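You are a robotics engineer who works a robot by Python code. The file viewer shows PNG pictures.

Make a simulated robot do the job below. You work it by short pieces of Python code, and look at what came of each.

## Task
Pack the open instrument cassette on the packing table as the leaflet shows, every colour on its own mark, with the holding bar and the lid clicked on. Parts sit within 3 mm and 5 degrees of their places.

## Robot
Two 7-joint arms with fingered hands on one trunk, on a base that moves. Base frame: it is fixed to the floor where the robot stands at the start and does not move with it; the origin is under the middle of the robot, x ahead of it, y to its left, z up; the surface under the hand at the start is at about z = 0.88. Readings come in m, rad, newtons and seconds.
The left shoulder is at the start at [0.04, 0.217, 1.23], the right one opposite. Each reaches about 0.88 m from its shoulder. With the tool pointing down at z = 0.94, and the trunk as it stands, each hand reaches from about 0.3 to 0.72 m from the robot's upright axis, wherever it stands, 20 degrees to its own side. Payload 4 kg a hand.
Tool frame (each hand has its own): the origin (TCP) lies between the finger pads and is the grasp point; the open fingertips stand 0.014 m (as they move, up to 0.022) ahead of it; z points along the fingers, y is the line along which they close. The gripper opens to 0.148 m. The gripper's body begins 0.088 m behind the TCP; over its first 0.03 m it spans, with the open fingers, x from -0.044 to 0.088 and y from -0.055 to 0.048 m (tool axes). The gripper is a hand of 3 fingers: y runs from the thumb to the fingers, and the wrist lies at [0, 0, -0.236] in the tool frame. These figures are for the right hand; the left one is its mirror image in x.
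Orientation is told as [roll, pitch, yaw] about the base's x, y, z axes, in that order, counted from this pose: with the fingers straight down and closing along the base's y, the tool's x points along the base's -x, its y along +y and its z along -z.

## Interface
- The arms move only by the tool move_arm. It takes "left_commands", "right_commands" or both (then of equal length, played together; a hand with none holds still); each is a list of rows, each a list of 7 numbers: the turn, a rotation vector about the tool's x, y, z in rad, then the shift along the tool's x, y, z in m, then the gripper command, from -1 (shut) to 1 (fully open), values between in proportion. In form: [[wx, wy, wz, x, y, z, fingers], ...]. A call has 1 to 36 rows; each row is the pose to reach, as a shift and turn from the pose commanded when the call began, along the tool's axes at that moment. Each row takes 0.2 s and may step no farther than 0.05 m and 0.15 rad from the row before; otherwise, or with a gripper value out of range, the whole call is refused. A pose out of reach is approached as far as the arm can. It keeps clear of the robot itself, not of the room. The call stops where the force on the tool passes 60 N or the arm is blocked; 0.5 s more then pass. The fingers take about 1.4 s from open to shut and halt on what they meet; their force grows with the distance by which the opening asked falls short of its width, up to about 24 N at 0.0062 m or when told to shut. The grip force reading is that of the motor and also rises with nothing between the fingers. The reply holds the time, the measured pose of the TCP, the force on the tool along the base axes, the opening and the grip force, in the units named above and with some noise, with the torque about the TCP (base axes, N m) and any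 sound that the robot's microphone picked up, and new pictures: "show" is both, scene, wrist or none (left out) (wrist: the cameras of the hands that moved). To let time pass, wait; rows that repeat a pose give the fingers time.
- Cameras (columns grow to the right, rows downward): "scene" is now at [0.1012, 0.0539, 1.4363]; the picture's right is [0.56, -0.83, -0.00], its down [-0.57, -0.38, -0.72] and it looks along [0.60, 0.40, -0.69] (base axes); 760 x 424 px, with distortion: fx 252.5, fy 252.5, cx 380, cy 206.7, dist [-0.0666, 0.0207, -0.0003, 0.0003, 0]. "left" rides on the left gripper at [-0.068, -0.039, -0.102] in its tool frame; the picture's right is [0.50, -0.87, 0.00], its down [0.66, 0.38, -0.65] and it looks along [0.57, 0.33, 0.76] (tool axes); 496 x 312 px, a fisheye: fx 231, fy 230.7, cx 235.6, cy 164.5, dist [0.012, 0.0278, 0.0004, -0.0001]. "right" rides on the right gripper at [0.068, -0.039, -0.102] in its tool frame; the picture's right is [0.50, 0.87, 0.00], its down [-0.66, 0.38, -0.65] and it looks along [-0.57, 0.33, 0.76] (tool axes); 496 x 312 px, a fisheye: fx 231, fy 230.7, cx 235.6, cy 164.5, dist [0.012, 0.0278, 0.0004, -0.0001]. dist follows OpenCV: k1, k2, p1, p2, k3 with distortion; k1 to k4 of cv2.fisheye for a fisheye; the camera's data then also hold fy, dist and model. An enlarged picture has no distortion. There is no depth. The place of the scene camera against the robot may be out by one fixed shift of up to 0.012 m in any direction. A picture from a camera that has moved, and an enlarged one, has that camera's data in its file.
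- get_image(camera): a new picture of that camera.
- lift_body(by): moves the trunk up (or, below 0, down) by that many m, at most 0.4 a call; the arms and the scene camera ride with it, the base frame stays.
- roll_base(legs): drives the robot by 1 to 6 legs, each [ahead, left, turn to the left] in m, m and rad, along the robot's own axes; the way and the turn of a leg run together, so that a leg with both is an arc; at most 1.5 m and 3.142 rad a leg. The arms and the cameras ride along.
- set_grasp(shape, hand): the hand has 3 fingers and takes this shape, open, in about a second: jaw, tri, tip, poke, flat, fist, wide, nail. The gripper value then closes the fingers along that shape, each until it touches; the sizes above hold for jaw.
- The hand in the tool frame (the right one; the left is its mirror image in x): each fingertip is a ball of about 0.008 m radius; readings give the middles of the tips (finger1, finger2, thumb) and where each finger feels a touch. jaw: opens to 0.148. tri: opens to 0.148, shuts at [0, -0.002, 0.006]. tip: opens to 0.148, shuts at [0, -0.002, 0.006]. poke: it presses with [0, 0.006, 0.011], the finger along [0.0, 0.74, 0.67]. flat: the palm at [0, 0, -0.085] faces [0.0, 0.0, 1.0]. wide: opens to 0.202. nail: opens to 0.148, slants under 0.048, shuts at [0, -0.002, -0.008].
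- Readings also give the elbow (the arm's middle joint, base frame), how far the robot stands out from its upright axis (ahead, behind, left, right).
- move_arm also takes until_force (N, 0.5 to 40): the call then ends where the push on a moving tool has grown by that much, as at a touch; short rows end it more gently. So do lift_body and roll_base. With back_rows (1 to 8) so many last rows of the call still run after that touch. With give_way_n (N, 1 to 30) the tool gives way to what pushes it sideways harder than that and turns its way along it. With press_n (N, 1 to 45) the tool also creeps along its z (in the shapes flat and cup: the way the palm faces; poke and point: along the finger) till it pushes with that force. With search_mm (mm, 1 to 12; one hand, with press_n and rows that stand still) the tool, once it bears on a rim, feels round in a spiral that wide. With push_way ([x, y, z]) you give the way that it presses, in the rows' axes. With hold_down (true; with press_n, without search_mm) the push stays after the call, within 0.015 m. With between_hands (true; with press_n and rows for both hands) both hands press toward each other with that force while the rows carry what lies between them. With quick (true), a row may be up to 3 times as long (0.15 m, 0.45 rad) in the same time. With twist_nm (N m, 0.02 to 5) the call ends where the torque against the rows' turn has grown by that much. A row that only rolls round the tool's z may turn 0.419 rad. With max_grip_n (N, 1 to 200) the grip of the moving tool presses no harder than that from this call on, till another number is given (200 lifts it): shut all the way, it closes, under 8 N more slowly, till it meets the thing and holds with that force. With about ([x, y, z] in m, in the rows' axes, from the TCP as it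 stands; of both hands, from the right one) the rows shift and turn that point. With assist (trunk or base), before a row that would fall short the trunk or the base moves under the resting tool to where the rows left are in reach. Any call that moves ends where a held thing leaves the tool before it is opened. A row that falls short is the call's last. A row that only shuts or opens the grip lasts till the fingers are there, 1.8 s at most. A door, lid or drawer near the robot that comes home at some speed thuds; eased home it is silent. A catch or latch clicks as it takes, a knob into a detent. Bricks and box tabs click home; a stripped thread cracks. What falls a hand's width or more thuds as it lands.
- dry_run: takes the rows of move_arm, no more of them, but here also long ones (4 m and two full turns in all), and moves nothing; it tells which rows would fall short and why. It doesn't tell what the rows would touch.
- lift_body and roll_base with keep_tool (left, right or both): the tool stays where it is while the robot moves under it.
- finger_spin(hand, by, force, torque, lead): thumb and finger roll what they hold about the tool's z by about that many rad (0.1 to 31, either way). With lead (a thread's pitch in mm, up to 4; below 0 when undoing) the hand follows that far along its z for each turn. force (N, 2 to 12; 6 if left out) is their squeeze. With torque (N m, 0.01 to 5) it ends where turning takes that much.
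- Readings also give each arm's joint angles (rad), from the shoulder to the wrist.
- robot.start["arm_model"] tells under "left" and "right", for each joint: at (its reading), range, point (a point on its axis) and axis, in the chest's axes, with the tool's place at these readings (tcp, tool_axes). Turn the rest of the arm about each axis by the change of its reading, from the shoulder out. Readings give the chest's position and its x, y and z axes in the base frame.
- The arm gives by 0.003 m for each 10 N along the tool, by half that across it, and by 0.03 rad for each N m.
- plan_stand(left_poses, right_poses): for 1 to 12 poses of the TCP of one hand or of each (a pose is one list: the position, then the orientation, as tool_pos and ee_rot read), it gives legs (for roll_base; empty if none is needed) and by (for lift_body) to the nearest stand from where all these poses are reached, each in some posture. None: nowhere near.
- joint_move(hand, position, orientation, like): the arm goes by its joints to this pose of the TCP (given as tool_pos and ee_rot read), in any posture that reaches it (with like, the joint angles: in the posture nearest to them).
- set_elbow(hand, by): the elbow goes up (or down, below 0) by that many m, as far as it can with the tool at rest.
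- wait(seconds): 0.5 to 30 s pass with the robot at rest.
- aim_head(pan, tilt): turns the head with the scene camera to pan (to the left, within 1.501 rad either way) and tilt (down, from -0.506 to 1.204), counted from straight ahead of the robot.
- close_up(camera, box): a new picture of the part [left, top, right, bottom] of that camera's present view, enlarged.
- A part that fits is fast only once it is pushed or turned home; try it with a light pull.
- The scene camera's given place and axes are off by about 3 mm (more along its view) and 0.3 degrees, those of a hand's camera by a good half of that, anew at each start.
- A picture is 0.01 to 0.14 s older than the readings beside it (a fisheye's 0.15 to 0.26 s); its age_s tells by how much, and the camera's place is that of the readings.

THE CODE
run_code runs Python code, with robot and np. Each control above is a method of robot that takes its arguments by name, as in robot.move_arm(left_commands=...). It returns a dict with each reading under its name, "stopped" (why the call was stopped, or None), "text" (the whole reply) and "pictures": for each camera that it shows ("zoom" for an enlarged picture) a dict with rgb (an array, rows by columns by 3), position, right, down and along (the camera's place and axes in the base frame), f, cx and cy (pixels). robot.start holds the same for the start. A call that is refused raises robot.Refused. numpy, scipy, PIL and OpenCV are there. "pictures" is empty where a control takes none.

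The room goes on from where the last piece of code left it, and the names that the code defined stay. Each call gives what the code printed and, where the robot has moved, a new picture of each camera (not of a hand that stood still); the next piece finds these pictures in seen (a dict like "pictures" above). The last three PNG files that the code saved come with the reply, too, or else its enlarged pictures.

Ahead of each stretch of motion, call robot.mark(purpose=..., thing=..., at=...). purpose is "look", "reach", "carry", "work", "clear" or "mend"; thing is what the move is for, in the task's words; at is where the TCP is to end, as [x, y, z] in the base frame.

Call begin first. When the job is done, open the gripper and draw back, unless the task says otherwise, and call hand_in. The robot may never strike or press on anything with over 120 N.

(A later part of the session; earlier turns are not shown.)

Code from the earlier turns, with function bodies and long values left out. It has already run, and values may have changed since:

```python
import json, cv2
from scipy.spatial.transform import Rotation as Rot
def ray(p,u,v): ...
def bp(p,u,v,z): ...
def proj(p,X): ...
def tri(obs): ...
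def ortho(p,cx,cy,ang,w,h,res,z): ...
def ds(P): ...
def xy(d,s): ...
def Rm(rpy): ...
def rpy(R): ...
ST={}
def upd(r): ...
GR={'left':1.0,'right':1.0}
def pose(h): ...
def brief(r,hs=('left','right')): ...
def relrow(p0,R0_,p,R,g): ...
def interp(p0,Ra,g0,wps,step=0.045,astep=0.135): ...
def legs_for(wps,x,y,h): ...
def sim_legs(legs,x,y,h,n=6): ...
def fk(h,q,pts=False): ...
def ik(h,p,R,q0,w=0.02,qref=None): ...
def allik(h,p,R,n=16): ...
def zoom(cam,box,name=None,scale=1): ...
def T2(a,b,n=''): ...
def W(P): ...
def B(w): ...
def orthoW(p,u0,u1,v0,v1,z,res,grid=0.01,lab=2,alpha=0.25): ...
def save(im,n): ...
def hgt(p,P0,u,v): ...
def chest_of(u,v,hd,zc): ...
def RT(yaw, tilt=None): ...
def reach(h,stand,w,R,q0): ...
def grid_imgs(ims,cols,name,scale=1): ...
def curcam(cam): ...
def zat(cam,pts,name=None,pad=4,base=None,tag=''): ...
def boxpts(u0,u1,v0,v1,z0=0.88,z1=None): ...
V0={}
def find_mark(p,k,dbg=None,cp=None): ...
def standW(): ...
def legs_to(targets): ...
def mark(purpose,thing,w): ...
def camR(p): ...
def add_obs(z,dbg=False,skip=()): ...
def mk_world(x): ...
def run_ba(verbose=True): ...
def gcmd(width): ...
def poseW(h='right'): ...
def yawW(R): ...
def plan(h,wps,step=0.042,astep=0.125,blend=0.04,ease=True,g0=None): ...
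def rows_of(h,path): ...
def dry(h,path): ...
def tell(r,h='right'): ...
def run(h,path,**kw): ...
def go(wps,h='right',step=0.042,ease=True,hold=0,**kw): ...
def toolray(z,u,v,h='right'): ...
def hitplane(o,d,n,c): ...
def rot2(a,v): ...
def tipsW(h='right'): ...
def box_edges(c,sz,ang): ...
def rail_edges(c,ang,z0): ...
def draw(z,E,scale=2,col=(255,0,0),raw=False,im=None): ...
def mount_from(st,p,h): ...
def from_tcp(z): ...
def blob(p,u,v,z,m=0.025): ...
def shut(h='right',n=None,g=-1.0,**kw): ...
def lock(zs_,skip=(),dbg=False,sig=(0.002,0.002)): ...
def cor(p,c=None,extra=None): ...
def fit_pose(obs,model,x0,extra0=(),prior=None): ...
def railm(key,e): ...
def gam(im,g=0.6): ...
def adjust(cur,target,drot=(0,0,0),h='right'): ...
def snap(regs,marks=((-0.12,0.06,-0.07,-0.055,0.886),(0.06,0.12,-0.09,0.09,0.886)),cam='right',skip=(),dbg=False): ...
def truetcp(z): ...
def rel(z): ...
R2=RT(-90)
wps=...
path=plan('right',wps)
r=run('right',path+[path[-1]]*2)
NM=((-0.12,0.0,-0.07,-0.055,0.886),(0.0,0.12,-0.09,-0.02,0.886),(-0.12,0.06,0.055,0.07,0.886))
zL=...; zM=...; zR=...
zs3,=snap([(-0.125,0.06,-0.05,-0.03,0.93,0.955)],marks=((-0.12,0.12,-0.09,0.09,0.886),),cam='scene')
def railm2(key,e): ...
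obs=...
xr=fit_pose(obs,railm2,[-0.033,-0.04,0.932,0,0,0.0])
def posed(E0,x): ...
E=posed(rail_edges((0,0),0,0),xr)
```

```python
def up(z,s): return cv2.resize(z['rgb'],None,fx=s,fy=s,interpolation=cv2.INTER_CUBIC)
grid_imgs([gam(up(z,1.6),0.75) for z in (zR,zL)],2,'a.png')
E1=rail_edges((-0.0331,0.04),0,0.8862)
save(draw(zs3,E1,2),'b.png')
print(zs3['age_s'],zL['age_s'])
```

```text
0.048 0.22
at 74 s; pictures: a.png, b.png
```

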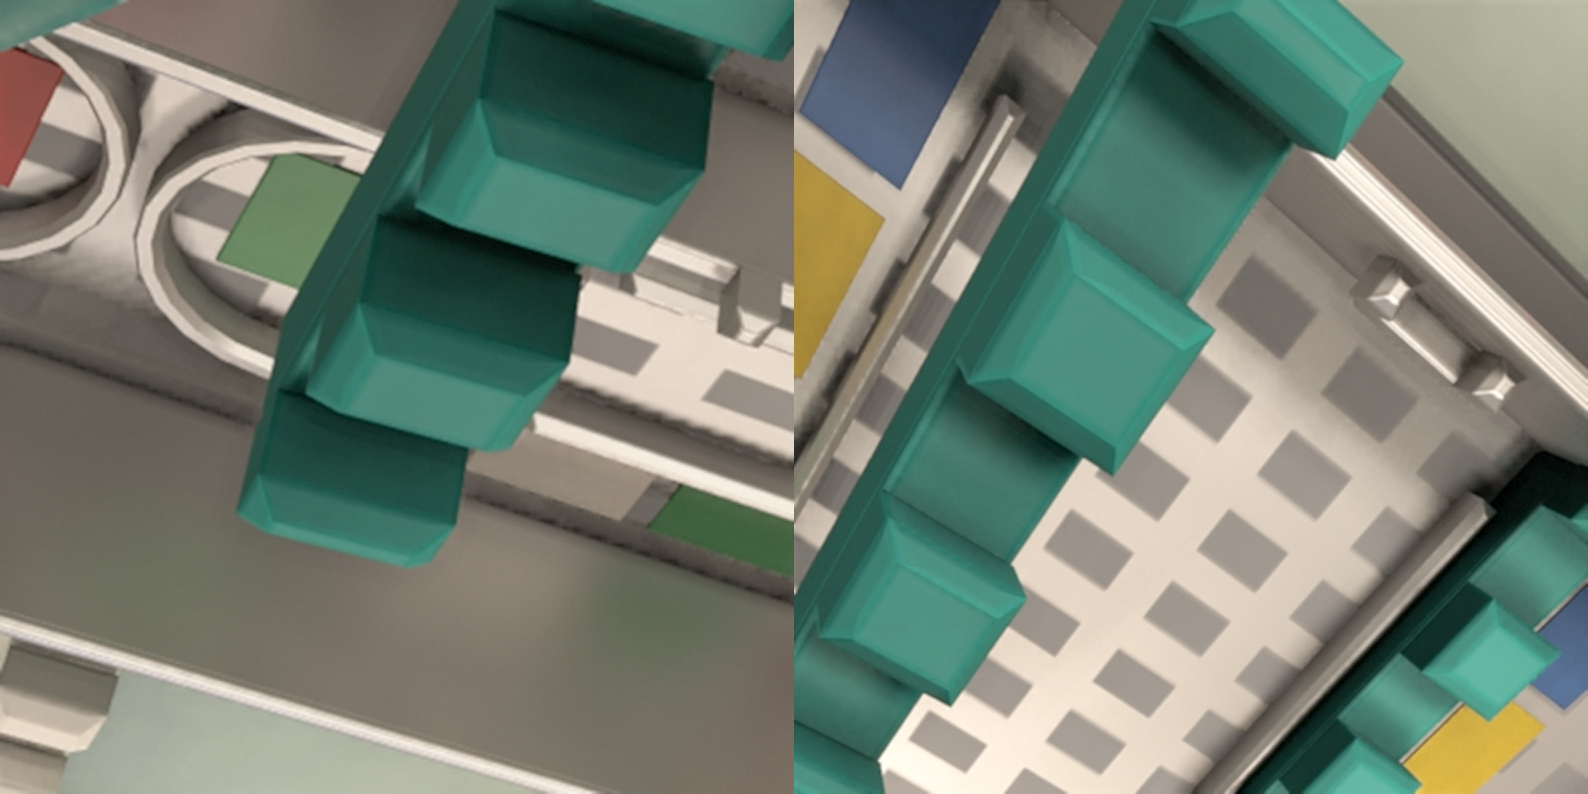

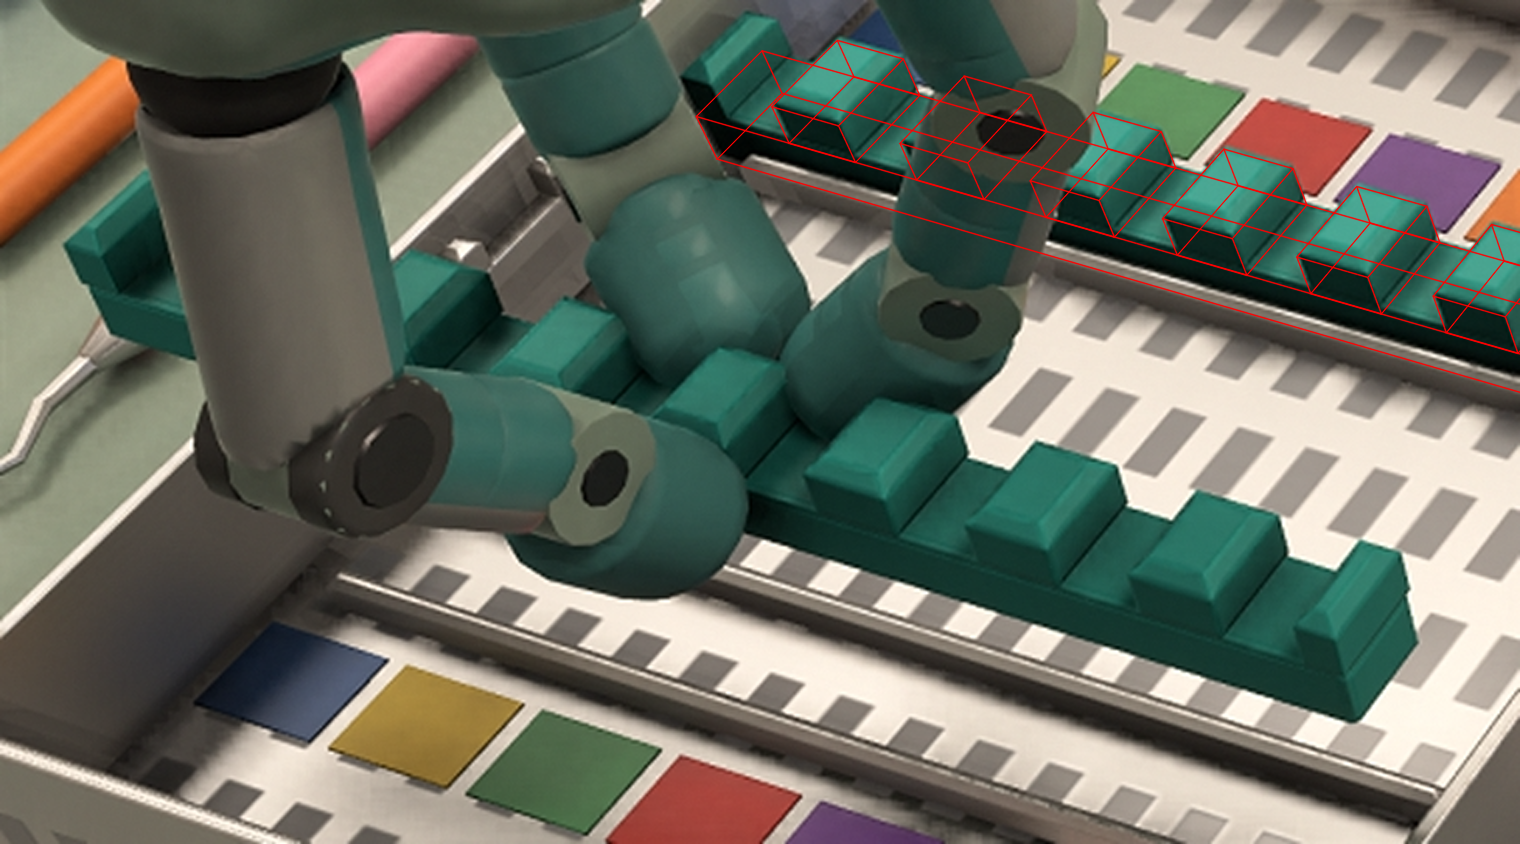

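```python
hL=[(zL,1.6,1062-794,226,(-71.4,-1,2)),(zL,1.6,1215-794,329,(-71.4,1,2)),(zL,1.6,1114-794,474,(-60.6,1,2)),(zL,1.6,969-794,381,(-60.6,-1,2)),(zL,1.6,1403-794,62,(-88.3,1,2)),(zL,1.6,1335-794,158,(-82.6,1,2)),(zL,1.6,1027-794,600,(-49.4,1,2)),(zL,1.6,950-794,705,(-38.6,1,2)),(zL,1.6,821-794,638,(-38.6,-1,2)),
(zR,1.6,482,101,(38.6,-1,2)),(zR,1.6,704,171,(38.6,1,2)),(zR,1.6,418,207,(49.4,-1,2)),(zR,1.6,361,305,(60.6,-1,2)),(zR,1.6,570,362,(60.6,1,2)),(zR,1.6,307,397,(71.4,-1,2)),(zR,1.6,261,477,(82.6,-1,2)),(zR,1.6,456,524,(82.6,1,2)),(zR,1.6,239,514,(88.3,-1,2))]
sc=[(zs3,2,1353,721,(88,-1,0)),(zs3,2,1418,641,(88,1,0)),(zs3,2,110,333,(-88,-1,0)),(zs3,2,64,244,(-88.3,-1,2)),(zs3,2,1295,626,(82.6,-1,2)),(zs3,2,1129,575,(60.6,-1,2)),(zs3,2,966,525,(38.6,-1,2)),(zs3,2,803,475,(16.6,-1,2)),(zs3,2,1280,515,(71.4,1,2)),(zs3,2,1119,466,(49.4,1,2)),(zs3,2,959,418,(27.4,1,2))]
xa=fit_pose(hL,railm2,[-0.033,-0.04,0.932,0,0,0.0]);xb=fit_pose(sc,railm2,[-0.033,-0.04,0.932,0,0,0.0]);xr=fit_pose(hL+sc,railm2,[-0.033,-0.04,0.932,0,0,0.0])
zf=zat('right',boxpts(-0.125,0.0,0.02,0.08,0.886,0.904));zf['ex']=zL['ex']
save(draw(zf,E1,2),'a.png')
```

```text
pos [-34.02 -43.55 934.6 ] deg [-3.67  4.19  2.38] extra [] | sd [0.09 0.22 0.21] [0.69 0.16 0.07]
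  res [-0.  -1.  -0.8  1.7 -0.1  0.4  0.1  0.3  0.8 -1.1 -0.2  0.7 -0.5  0.2  1.1  0.1 -0.3 -0.5 -0.7  0.   0.8 -0.5  0.1 -0.3 -0.3  0.1  0.6 -0.1  0.6 -1.2 -0.5
  0.1  0.6  0.2 -1.   1.2]
pos [-37.74 -39.19 928.64] deg [-2.69  4.97  2.64] extra [] | sd [3.   1.99 3.35] [0.94 0.57 0.35]
  res [ 0.7  1.6  0.1 -0.2 -0.3  0.5  0.3 -0.3 -0.3  0.1  0.3  0.   0.4 -0.2  1.2 -0.2 -0.9  0.  -0.8 -0.1 -0.5 -0.4]
pos [-33.82 -43.07 934.18] deg [-2.68  3.98  2.33] extra [] | sd [0.08 0.21 0.19] [0.64 0.15 0.07]
  res [-0.3  0.1 -1.3  2.8 -0.3  1.2  0.1  0.9 -0.2  0.8 -1.   2.2 -0.5  0.7  1.2  0.5  0.1 -0.6 -0.  -0.6  1.2 -0.2  0.7 -0.9  0.3 -0.4  0.9  0.4  1.1 -1.6 -0.
 -0.2  0.8  0.9 -0.6  0.9 -1.6  2.  -1.7 -0.1 -3.8  2.3 -3.9  1.1 -3.4 -0.1 -3.2  0.  -3.3 -0.  -2.8  0.1 -3.7 -0.3 -4.  -0.3 -3.9 -0.5]
at 74 s; pictures: a.png
```

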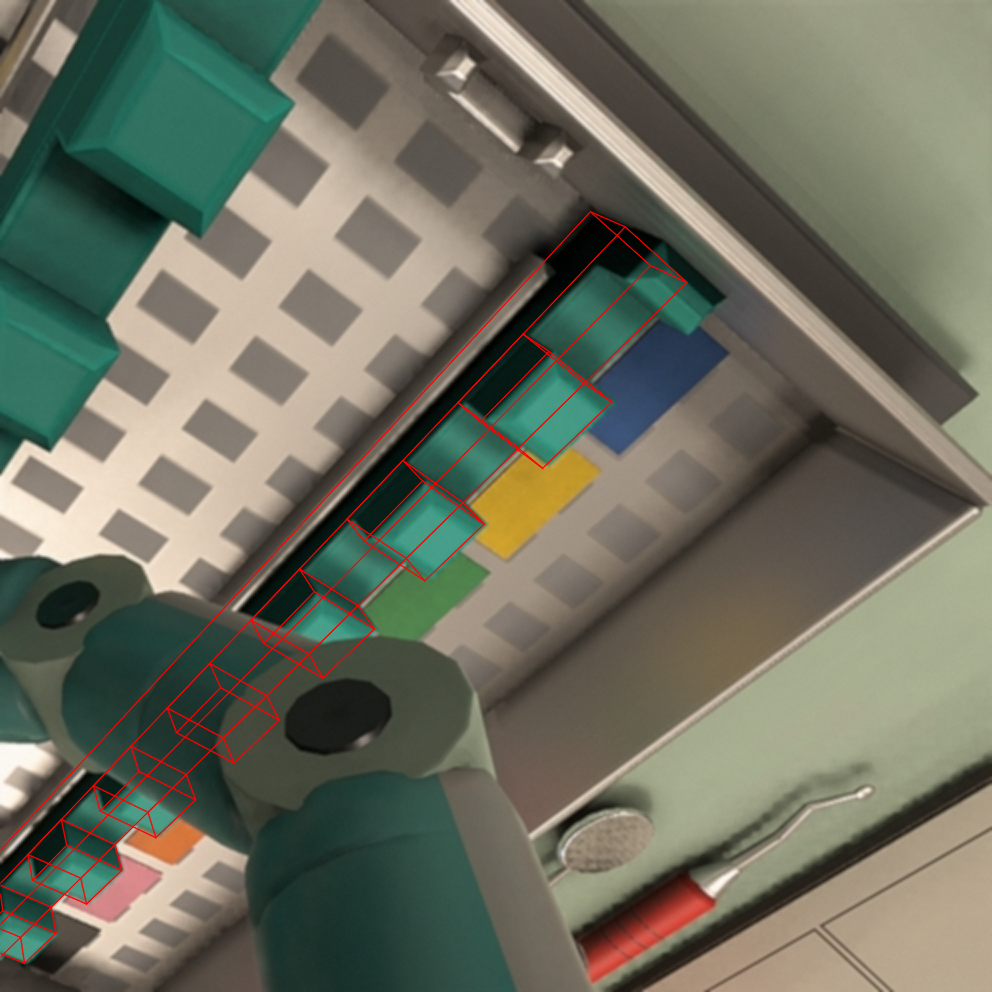

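```python
def inv_rot(x): return Rot.from_euler('xyz',x[3:6]).inv().as_euler('xyz',degrees=True)
xr[3]=np.radians(-3);xr[4]=np.radians(4.2)
w1,Rn=adjust(xr[:3],(-0.0328,-0.040,0.9205),inv_rot(xr))
old=dict(L=zL,R=zR)
r=go([(w1,Rn,None)],step=0.008,hold=3);print(ST['right_fingertips'])
zL,zR=snap([(-0.128,-0.07,-0.05,-0.03,0.918,0.94),(0.02,0.062,-0.05,-0.03,0.918,0.94)],marks=NM)
zs3,=snap([(-0.125,0.06,-0.05,-0.03,0.918,0.94)],marks=((-0.12,0.12,-0.09,0.09,0.886),),cam='scene')
def rail_edges(c,ang,z0):
    E=box_edges([c[0],c[1],z0+0.0045],[0.176,0.014,0.009],ang)
    for k in range(-3,4):
        q=np.array(c[:2])+rot2(ang,[0.022*k,0]);E+=box_edges([q[0],q[1],z0+0.0129],[0.0108,0.014,0.0078],ang)
    for k in (-1,1):
        q=np.array(c[:2])+rot2(ang,[0.08545*k,0]);E+=box_edges([q[0],q[1],z0+0.0129],[0.0057,0.014,0.0078],ang)
    return E
E=rail_edges((-0.0328,-0.04),0,0.9205)
grid_imgs([gam(draw(z,E,1.6),0.75) for z in (zR,zL)],2,'a.png')
save(draw(zs3,E,2),'b.png')
```

```text
t=75.1 stop=None W=[-33.2 -36.4 937.4] rpy=[  2.98  -3.95 -92.26] F=[ 0.6  0.2 -0.3] T=[0.04 0.04 0.01] w=0.0166 gf=8.4
   | right_mean force: [0.04, 0.19, -0.5]
   | right_touch: [[0.0093, 0.0008, 0.0068], [-0.0063, 0.0009, 0.0072], [0.0002, -0.0147, 0.0061]]
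   | right joints allow a turn about the tool's z of: [0.873, -6.109]
[[0.01, 0.0052, 0.0024], [-0.0082, 0.0049, 0.0063], [0.0003, -0.0186, 0.0054]]
right marks 4 ex [ 2.37  3.65  2.43 -0.19  1.21 -0.62] rms mm 0.06
tcp by marks [-29.84 -34.14 938.34] reading [-33.22 -36.37 937.4 ]
scene marks 11 ex [-0.09 -0.89 -0.48 -0.49 -0.13  0.73] rms mm 0.06
at 75 s; pictures: scene, right, a.png, b.png
```

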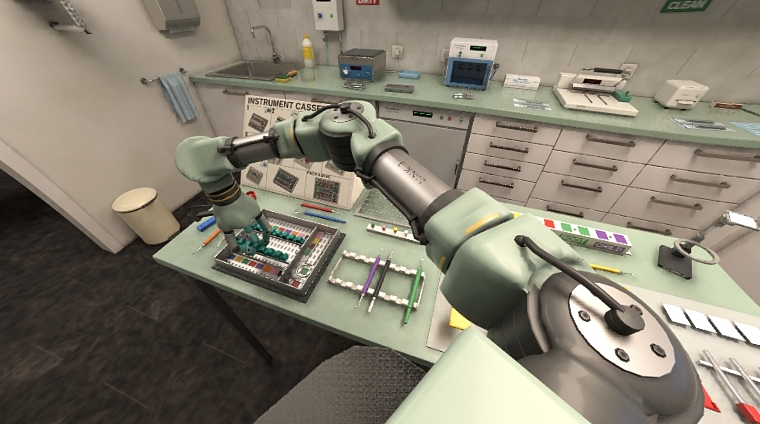

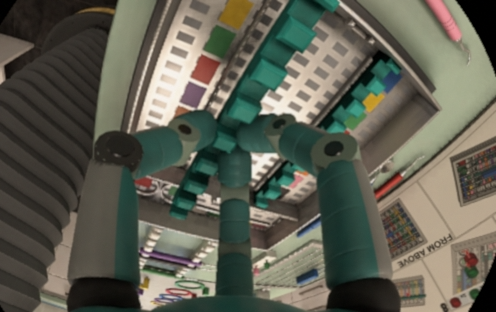

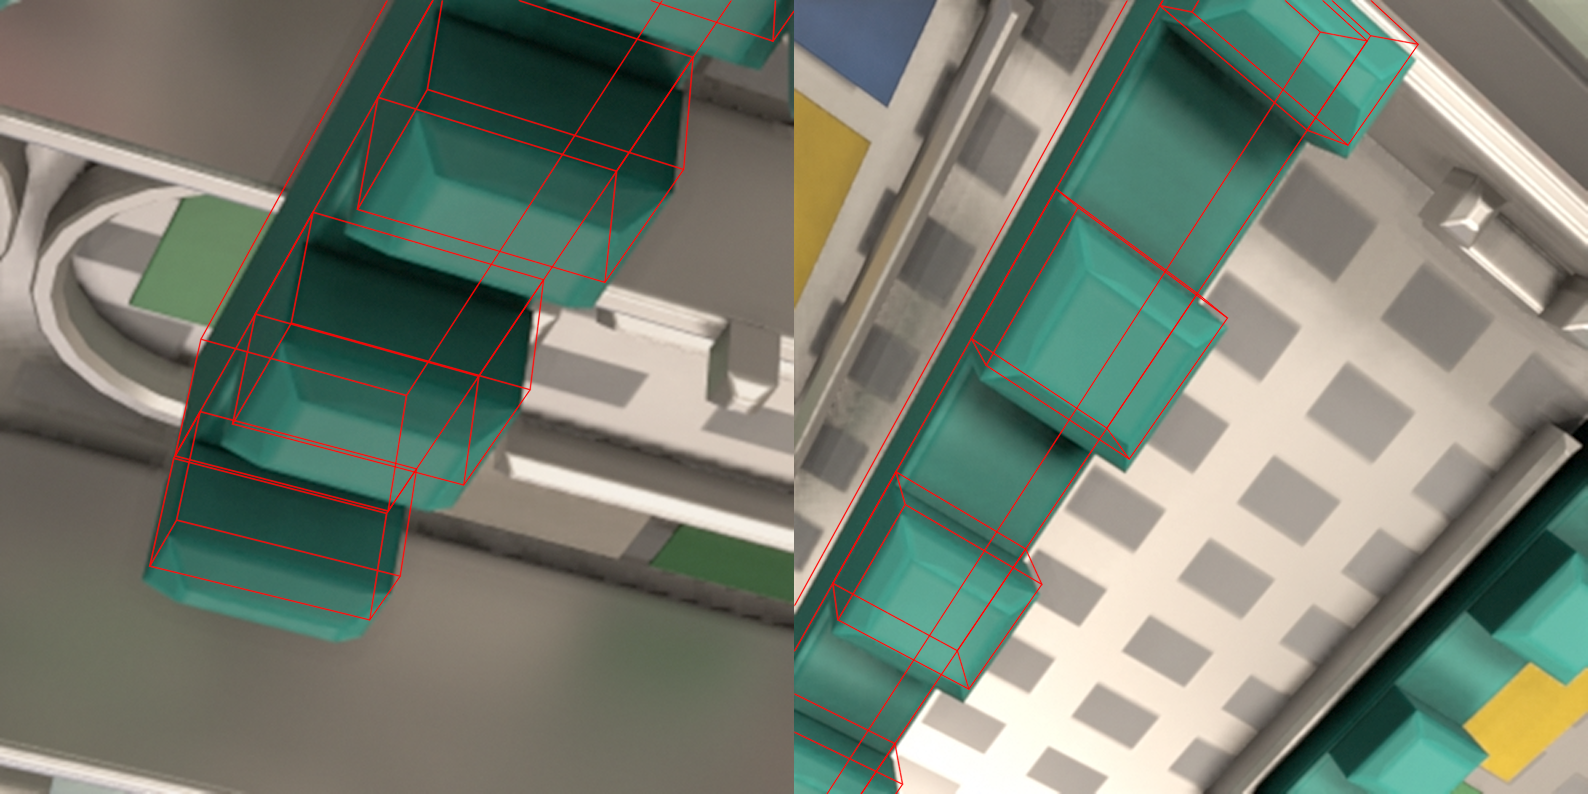

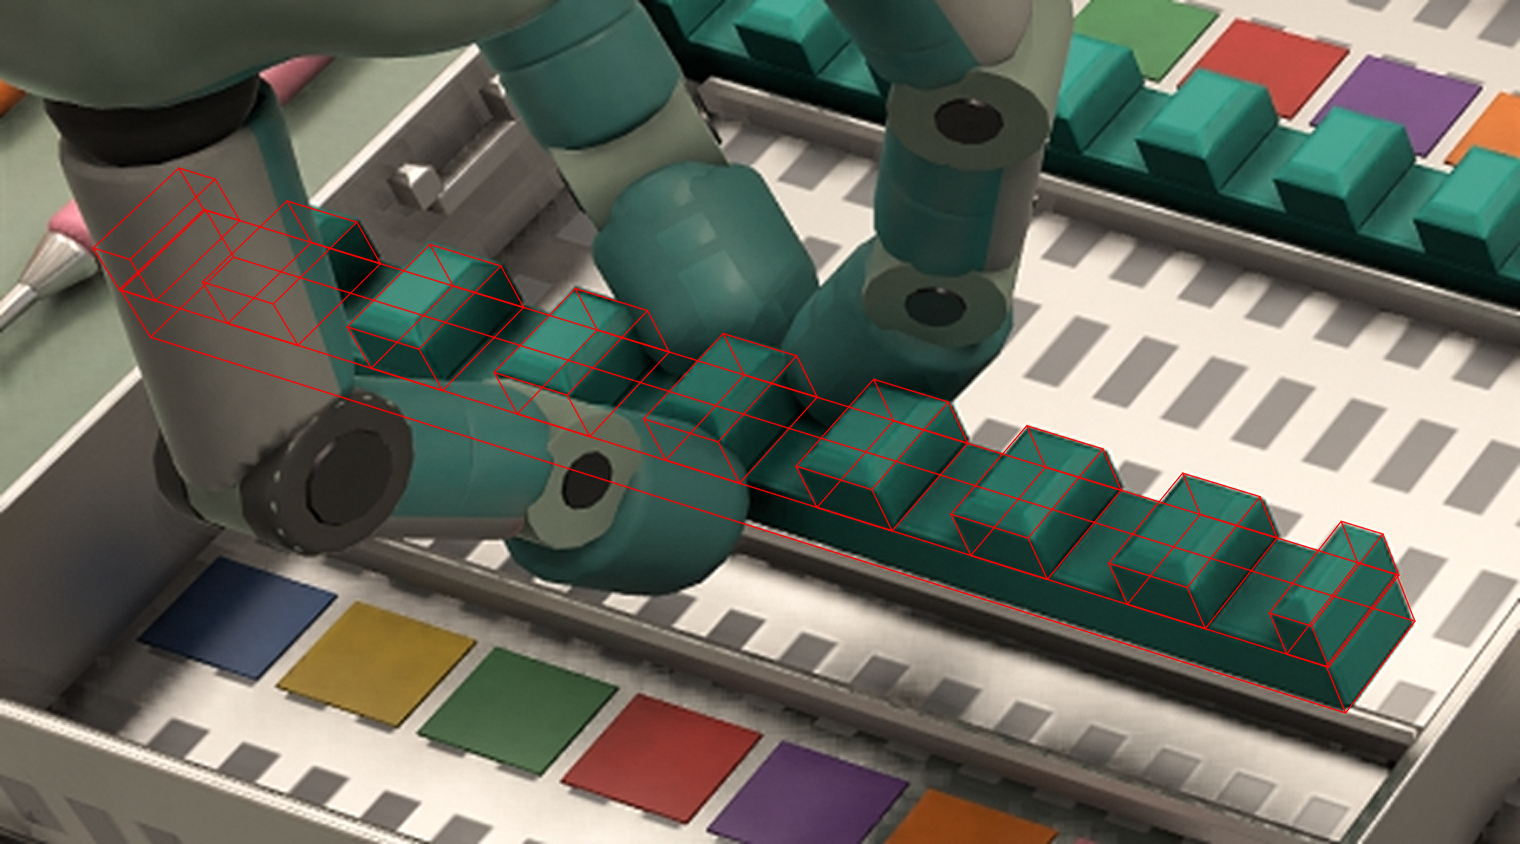

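```python
def settle(t=0.5): return upd(robot.wait(seconds=t))
w,R=poseW()
r=go([(w+[-0.0002,0,-0.0335],R,None,0.005)],until_force=4);settle()
zL,zR=snap([(-0.128,-0.07,-0.05,-0.03,0.886,0.91),(0.02,0.062,-0.05,-0.03,0.886,0.91)],marks=NM)
zs3,=snap([(-0.125,0.06,-0.05,-0.03,0.886,0.92)],marks=((-0.12,0.12,-0.09,0.09,0.886),),cam='scene')
E=rail_edges((-0.0331,-0.04),0,0.8862)
grid_imgs([gam(draw(z,E,1.6),0.75) for z in (zR,zL)],2,'a.png')
save(draw(zs3,E,2),'b.png')
```

```text
t=77.2 stop=None W=[-33.8 -37.3 905. ] rpy=[  3.15  -3.95 -92.31] F=[ 0.5 -0.2  0.7] T=[-0.   -0.01  0.  ] w=0.0164 gf=8.0
   | right_touch: [[0.008, -0.0002, 0.0061], [-0.0071, 0.0011, 0.007], [0.0, -0.013, 0.0064]]
   | right joints allow a turn about the tool's z of: [0.873, -5.934]
right marks 3 ex [ 1.9   3.32  1.5  -0.43  0.49 -0.39] rms mm 0.06
tcp by marks [-30.67 -33.73 904.89] reading [-33.72 -37.06 905.  ]
scene marks 7 ex [-0.06 -0.08 -0.46  0.29 -0.1   1.76] rms mm 0.10
at 78 s; pictures: scene, right, a.png, b.png
```

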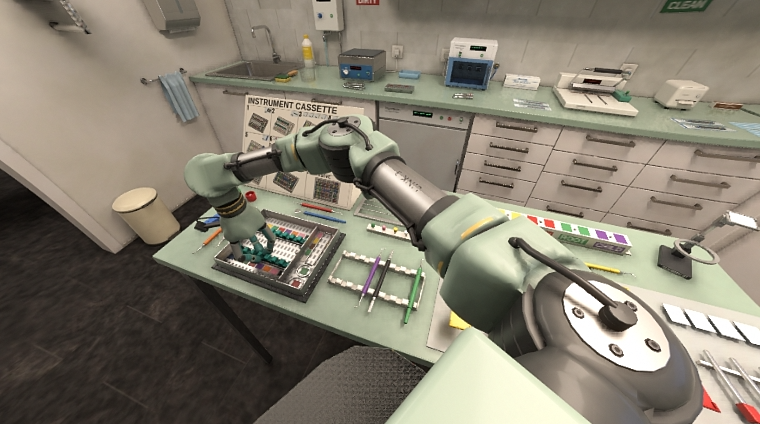

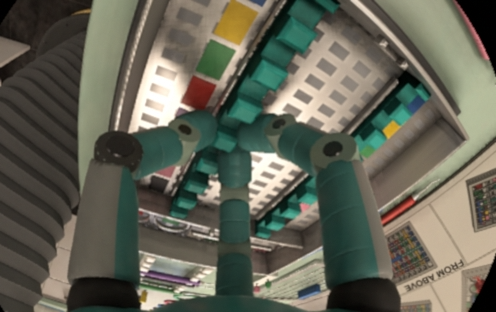

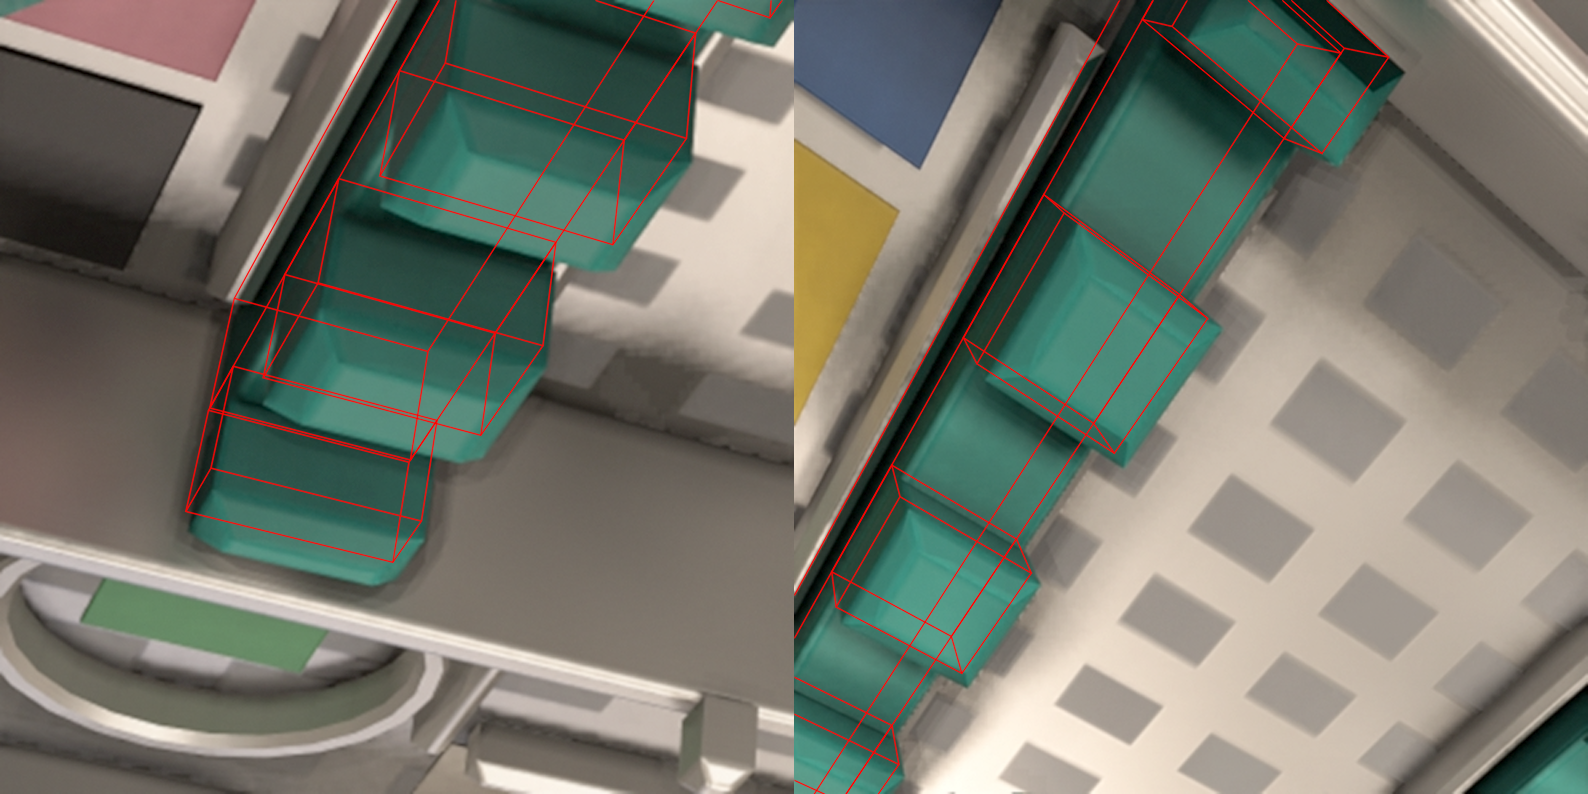

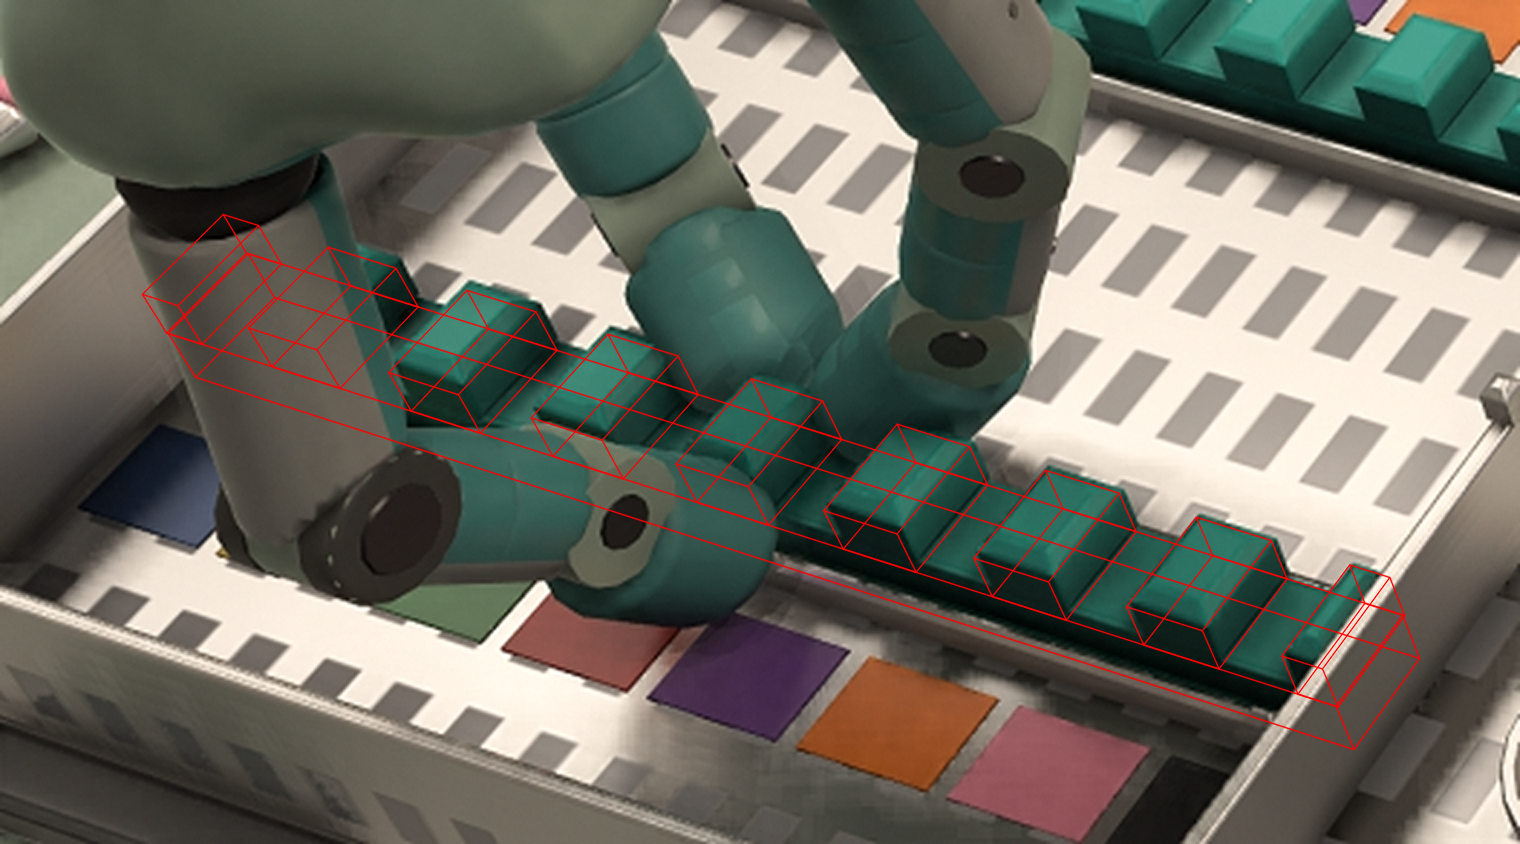

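```python
mark('clear','second rail',(-0.02,-0.03,0.965))
w,R=poseW()
r=go([(w,R,gcmd(0.032))],hold=1,ease=False)
r=go([(w+[0,0,0.02],R,None,0.012),(w+[0.02,0.01,0.065],RT(-90),None,0.03)])
mark('reach','yellow instrument',(0.77,0.21,0.89))
r=upd(robot.set_grasp(shape='nail',hand='right'));GR['right']=1.0;tell(r);print(ST['right_fingertips'])
zs3,=snap([(-0.125,0.06,-0.05,0.05,0.886,0.91)],marks=((-0.12,0.12,-0.09,0.09,0.886),),cam='scene')
save(draw(zs3,E+rail_edges((-0.0331,0.04),0,0.8862),2),'b.png')
zy=zat('scene',boxpts(0.68,0.89,0.19,0.23,0.88,0.89))
save(np.vstack([orthoW(cor(z),0.68,0.89,0.18,0.24,0.8865,0.00015,0.005,2) for z in (zy,V0['yel','scene'])]),'a.png')
```

```text
t=79.2 stop=None W=[-33.7 -37.  905.1] rpy=[  3.15  -3.95 -92.31] F=[-0.3  0.4 -0.1] T=[-0.02  0.01 -0.02] w=0.0317 gf=0.1
   | right_mean force: [0.13, -0.27, 0.1]
   | right joints allow a turn about the tool's z of: [0.873, -5.934]
t=80.8 stop=None W=[-14.5 -27.7 967.7] rpy=[  0.4   -0.34 -89.96] F=[-0.  -0.1  1. ] T=[ 0.01 -0.01 -0.03] w=0.0316 gf=0.0
   | right joints allow a turn about the tool's z of: [0.873, -6.109]
t=81.7 stop=None W=[-14.4 -27.6 967.7] rpy=[  0.4   -0.34 -89.96] F=[-0.4  0.2  0.3] T=[-0.01 -0.01  0.01] w=0.1392 gf=0.0
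[[0.0701, 0.0399, 0.0075], [-0.0701, 0.0399, 0.0073], [-0.0005, -0.08, 0.0068]]
scene marks 9 ex [-0.15 -1.16 -0.6  -0.67 -0.11  0.19] rms mm 0.19
at 82 s; pictures: scene, right, b.png, a.png
```

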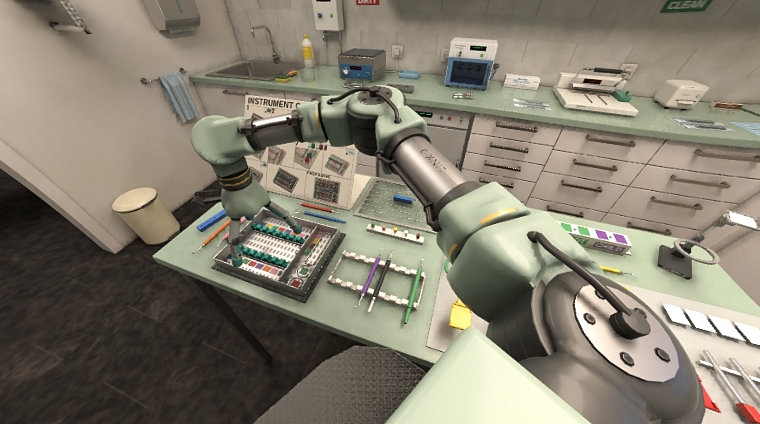

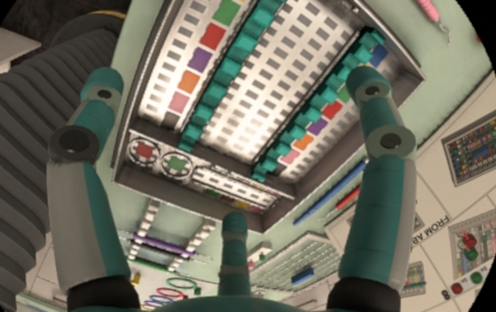

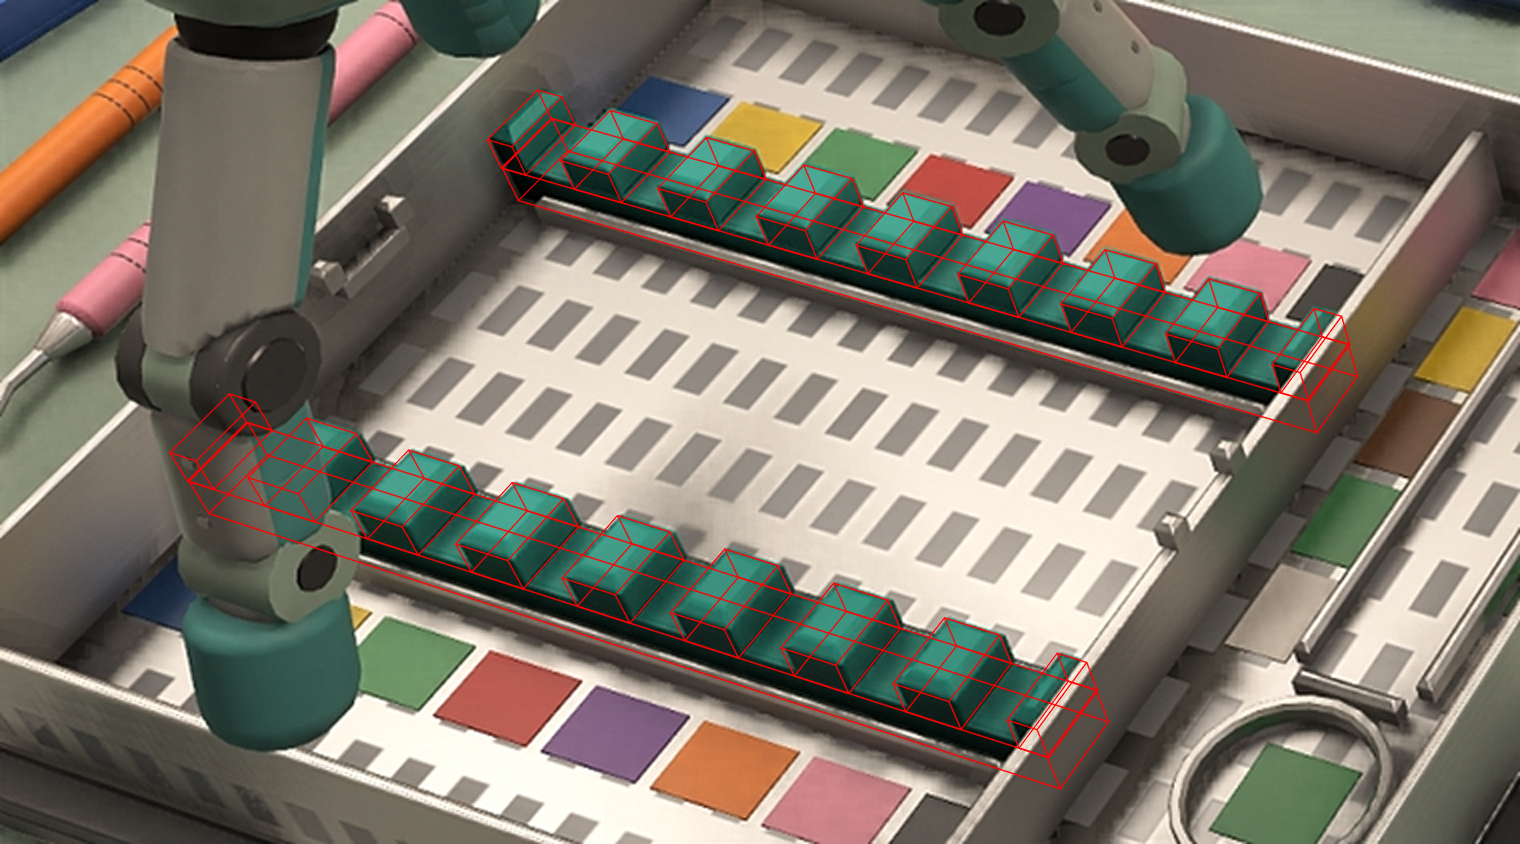

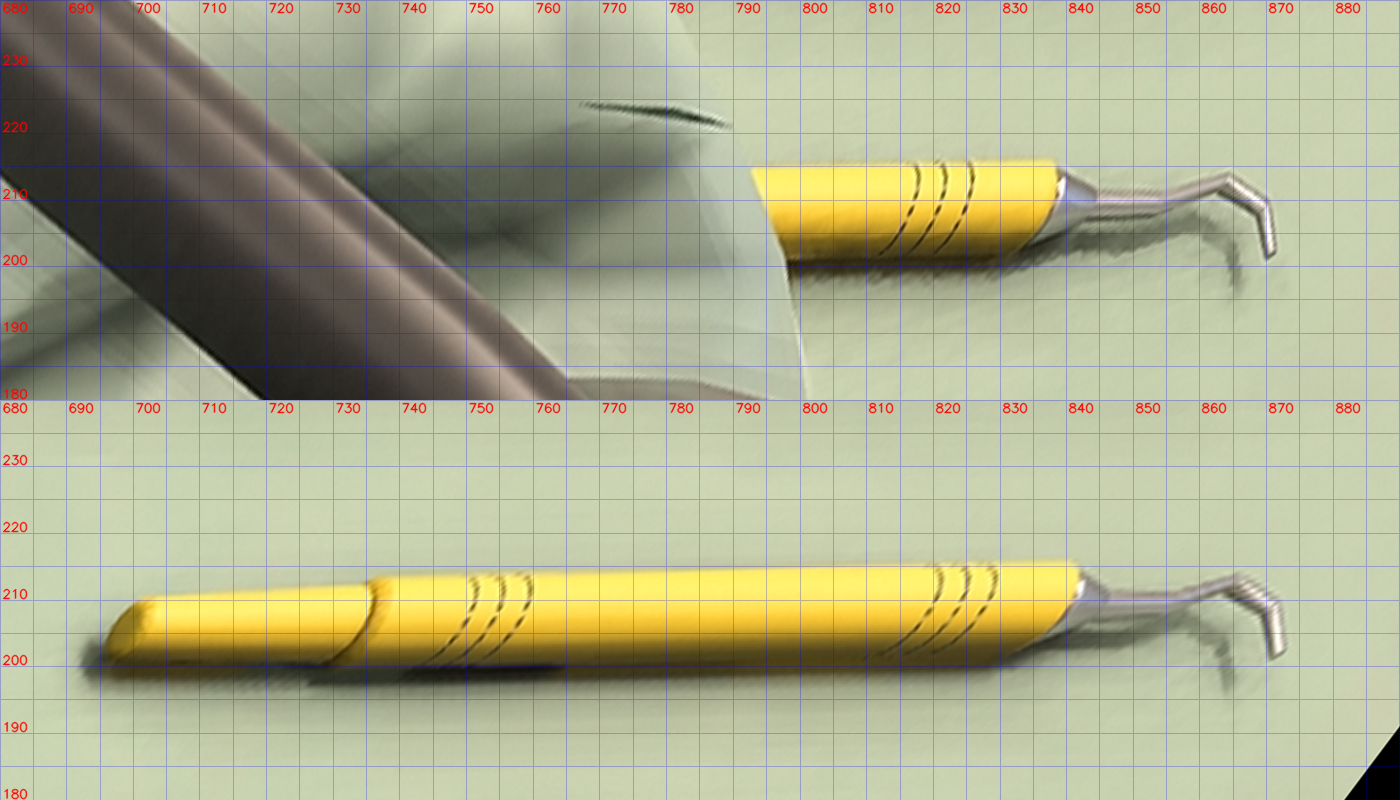

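```python
R1=RT(-90+1.3)
wps=[((0.03,-0.01,0.985),None,0.6),((0.40,0.10,0.995),R1,gcmd(0.03)),((0.74,0.20,0.975),R1,None),((0.779,0.209,0.94),R1,None,0.025)]
path=plan('right',wps);dry('right',path)
r=run('right',path);settle();print(ST['right_fingertips'],ST['right_joint angles'])
zr=rel(zat('right',boxpts(0.70,0.88,0.19,0.23,0.88,0.93)))
save(orthoW(cor(zr),0.68,0.89,0.17,0.25,0.8865,0.00015,0.005,2),'a.png')
zf=zoom('right',[130,70,340,240]);save(up(zf,2.2),'b.png')
zs=zat('scene',boxpts(0.72,0.84,0.16,0.26,0.88,1.02));save(up(zs,2),'c.png')
```

```text
24 rows; every row is in reach
right 
t=87.6 stop=None W=[780.7 207.1 936.4] rpy=[ -0.8    0.29 -88.99] F=[-0.3 -0.6  0.4] T=[ 0.01 -0.01  0.01] w=0.0307 gf=0.1
   | right joints allow a turn about the tool's z of: [2.967, -4.363]
[[0.0201, 0.0112, -0.0085], [-0.0205, 0.0113, -0.0079], [-0.0004, -0.0238, -0.0075]] [1.962, 2.354, -1.571, 1.576, 2.18, -2.36, 1.126]
at 88 s; pictures: scene, right, a.png, b.png, c.png
```

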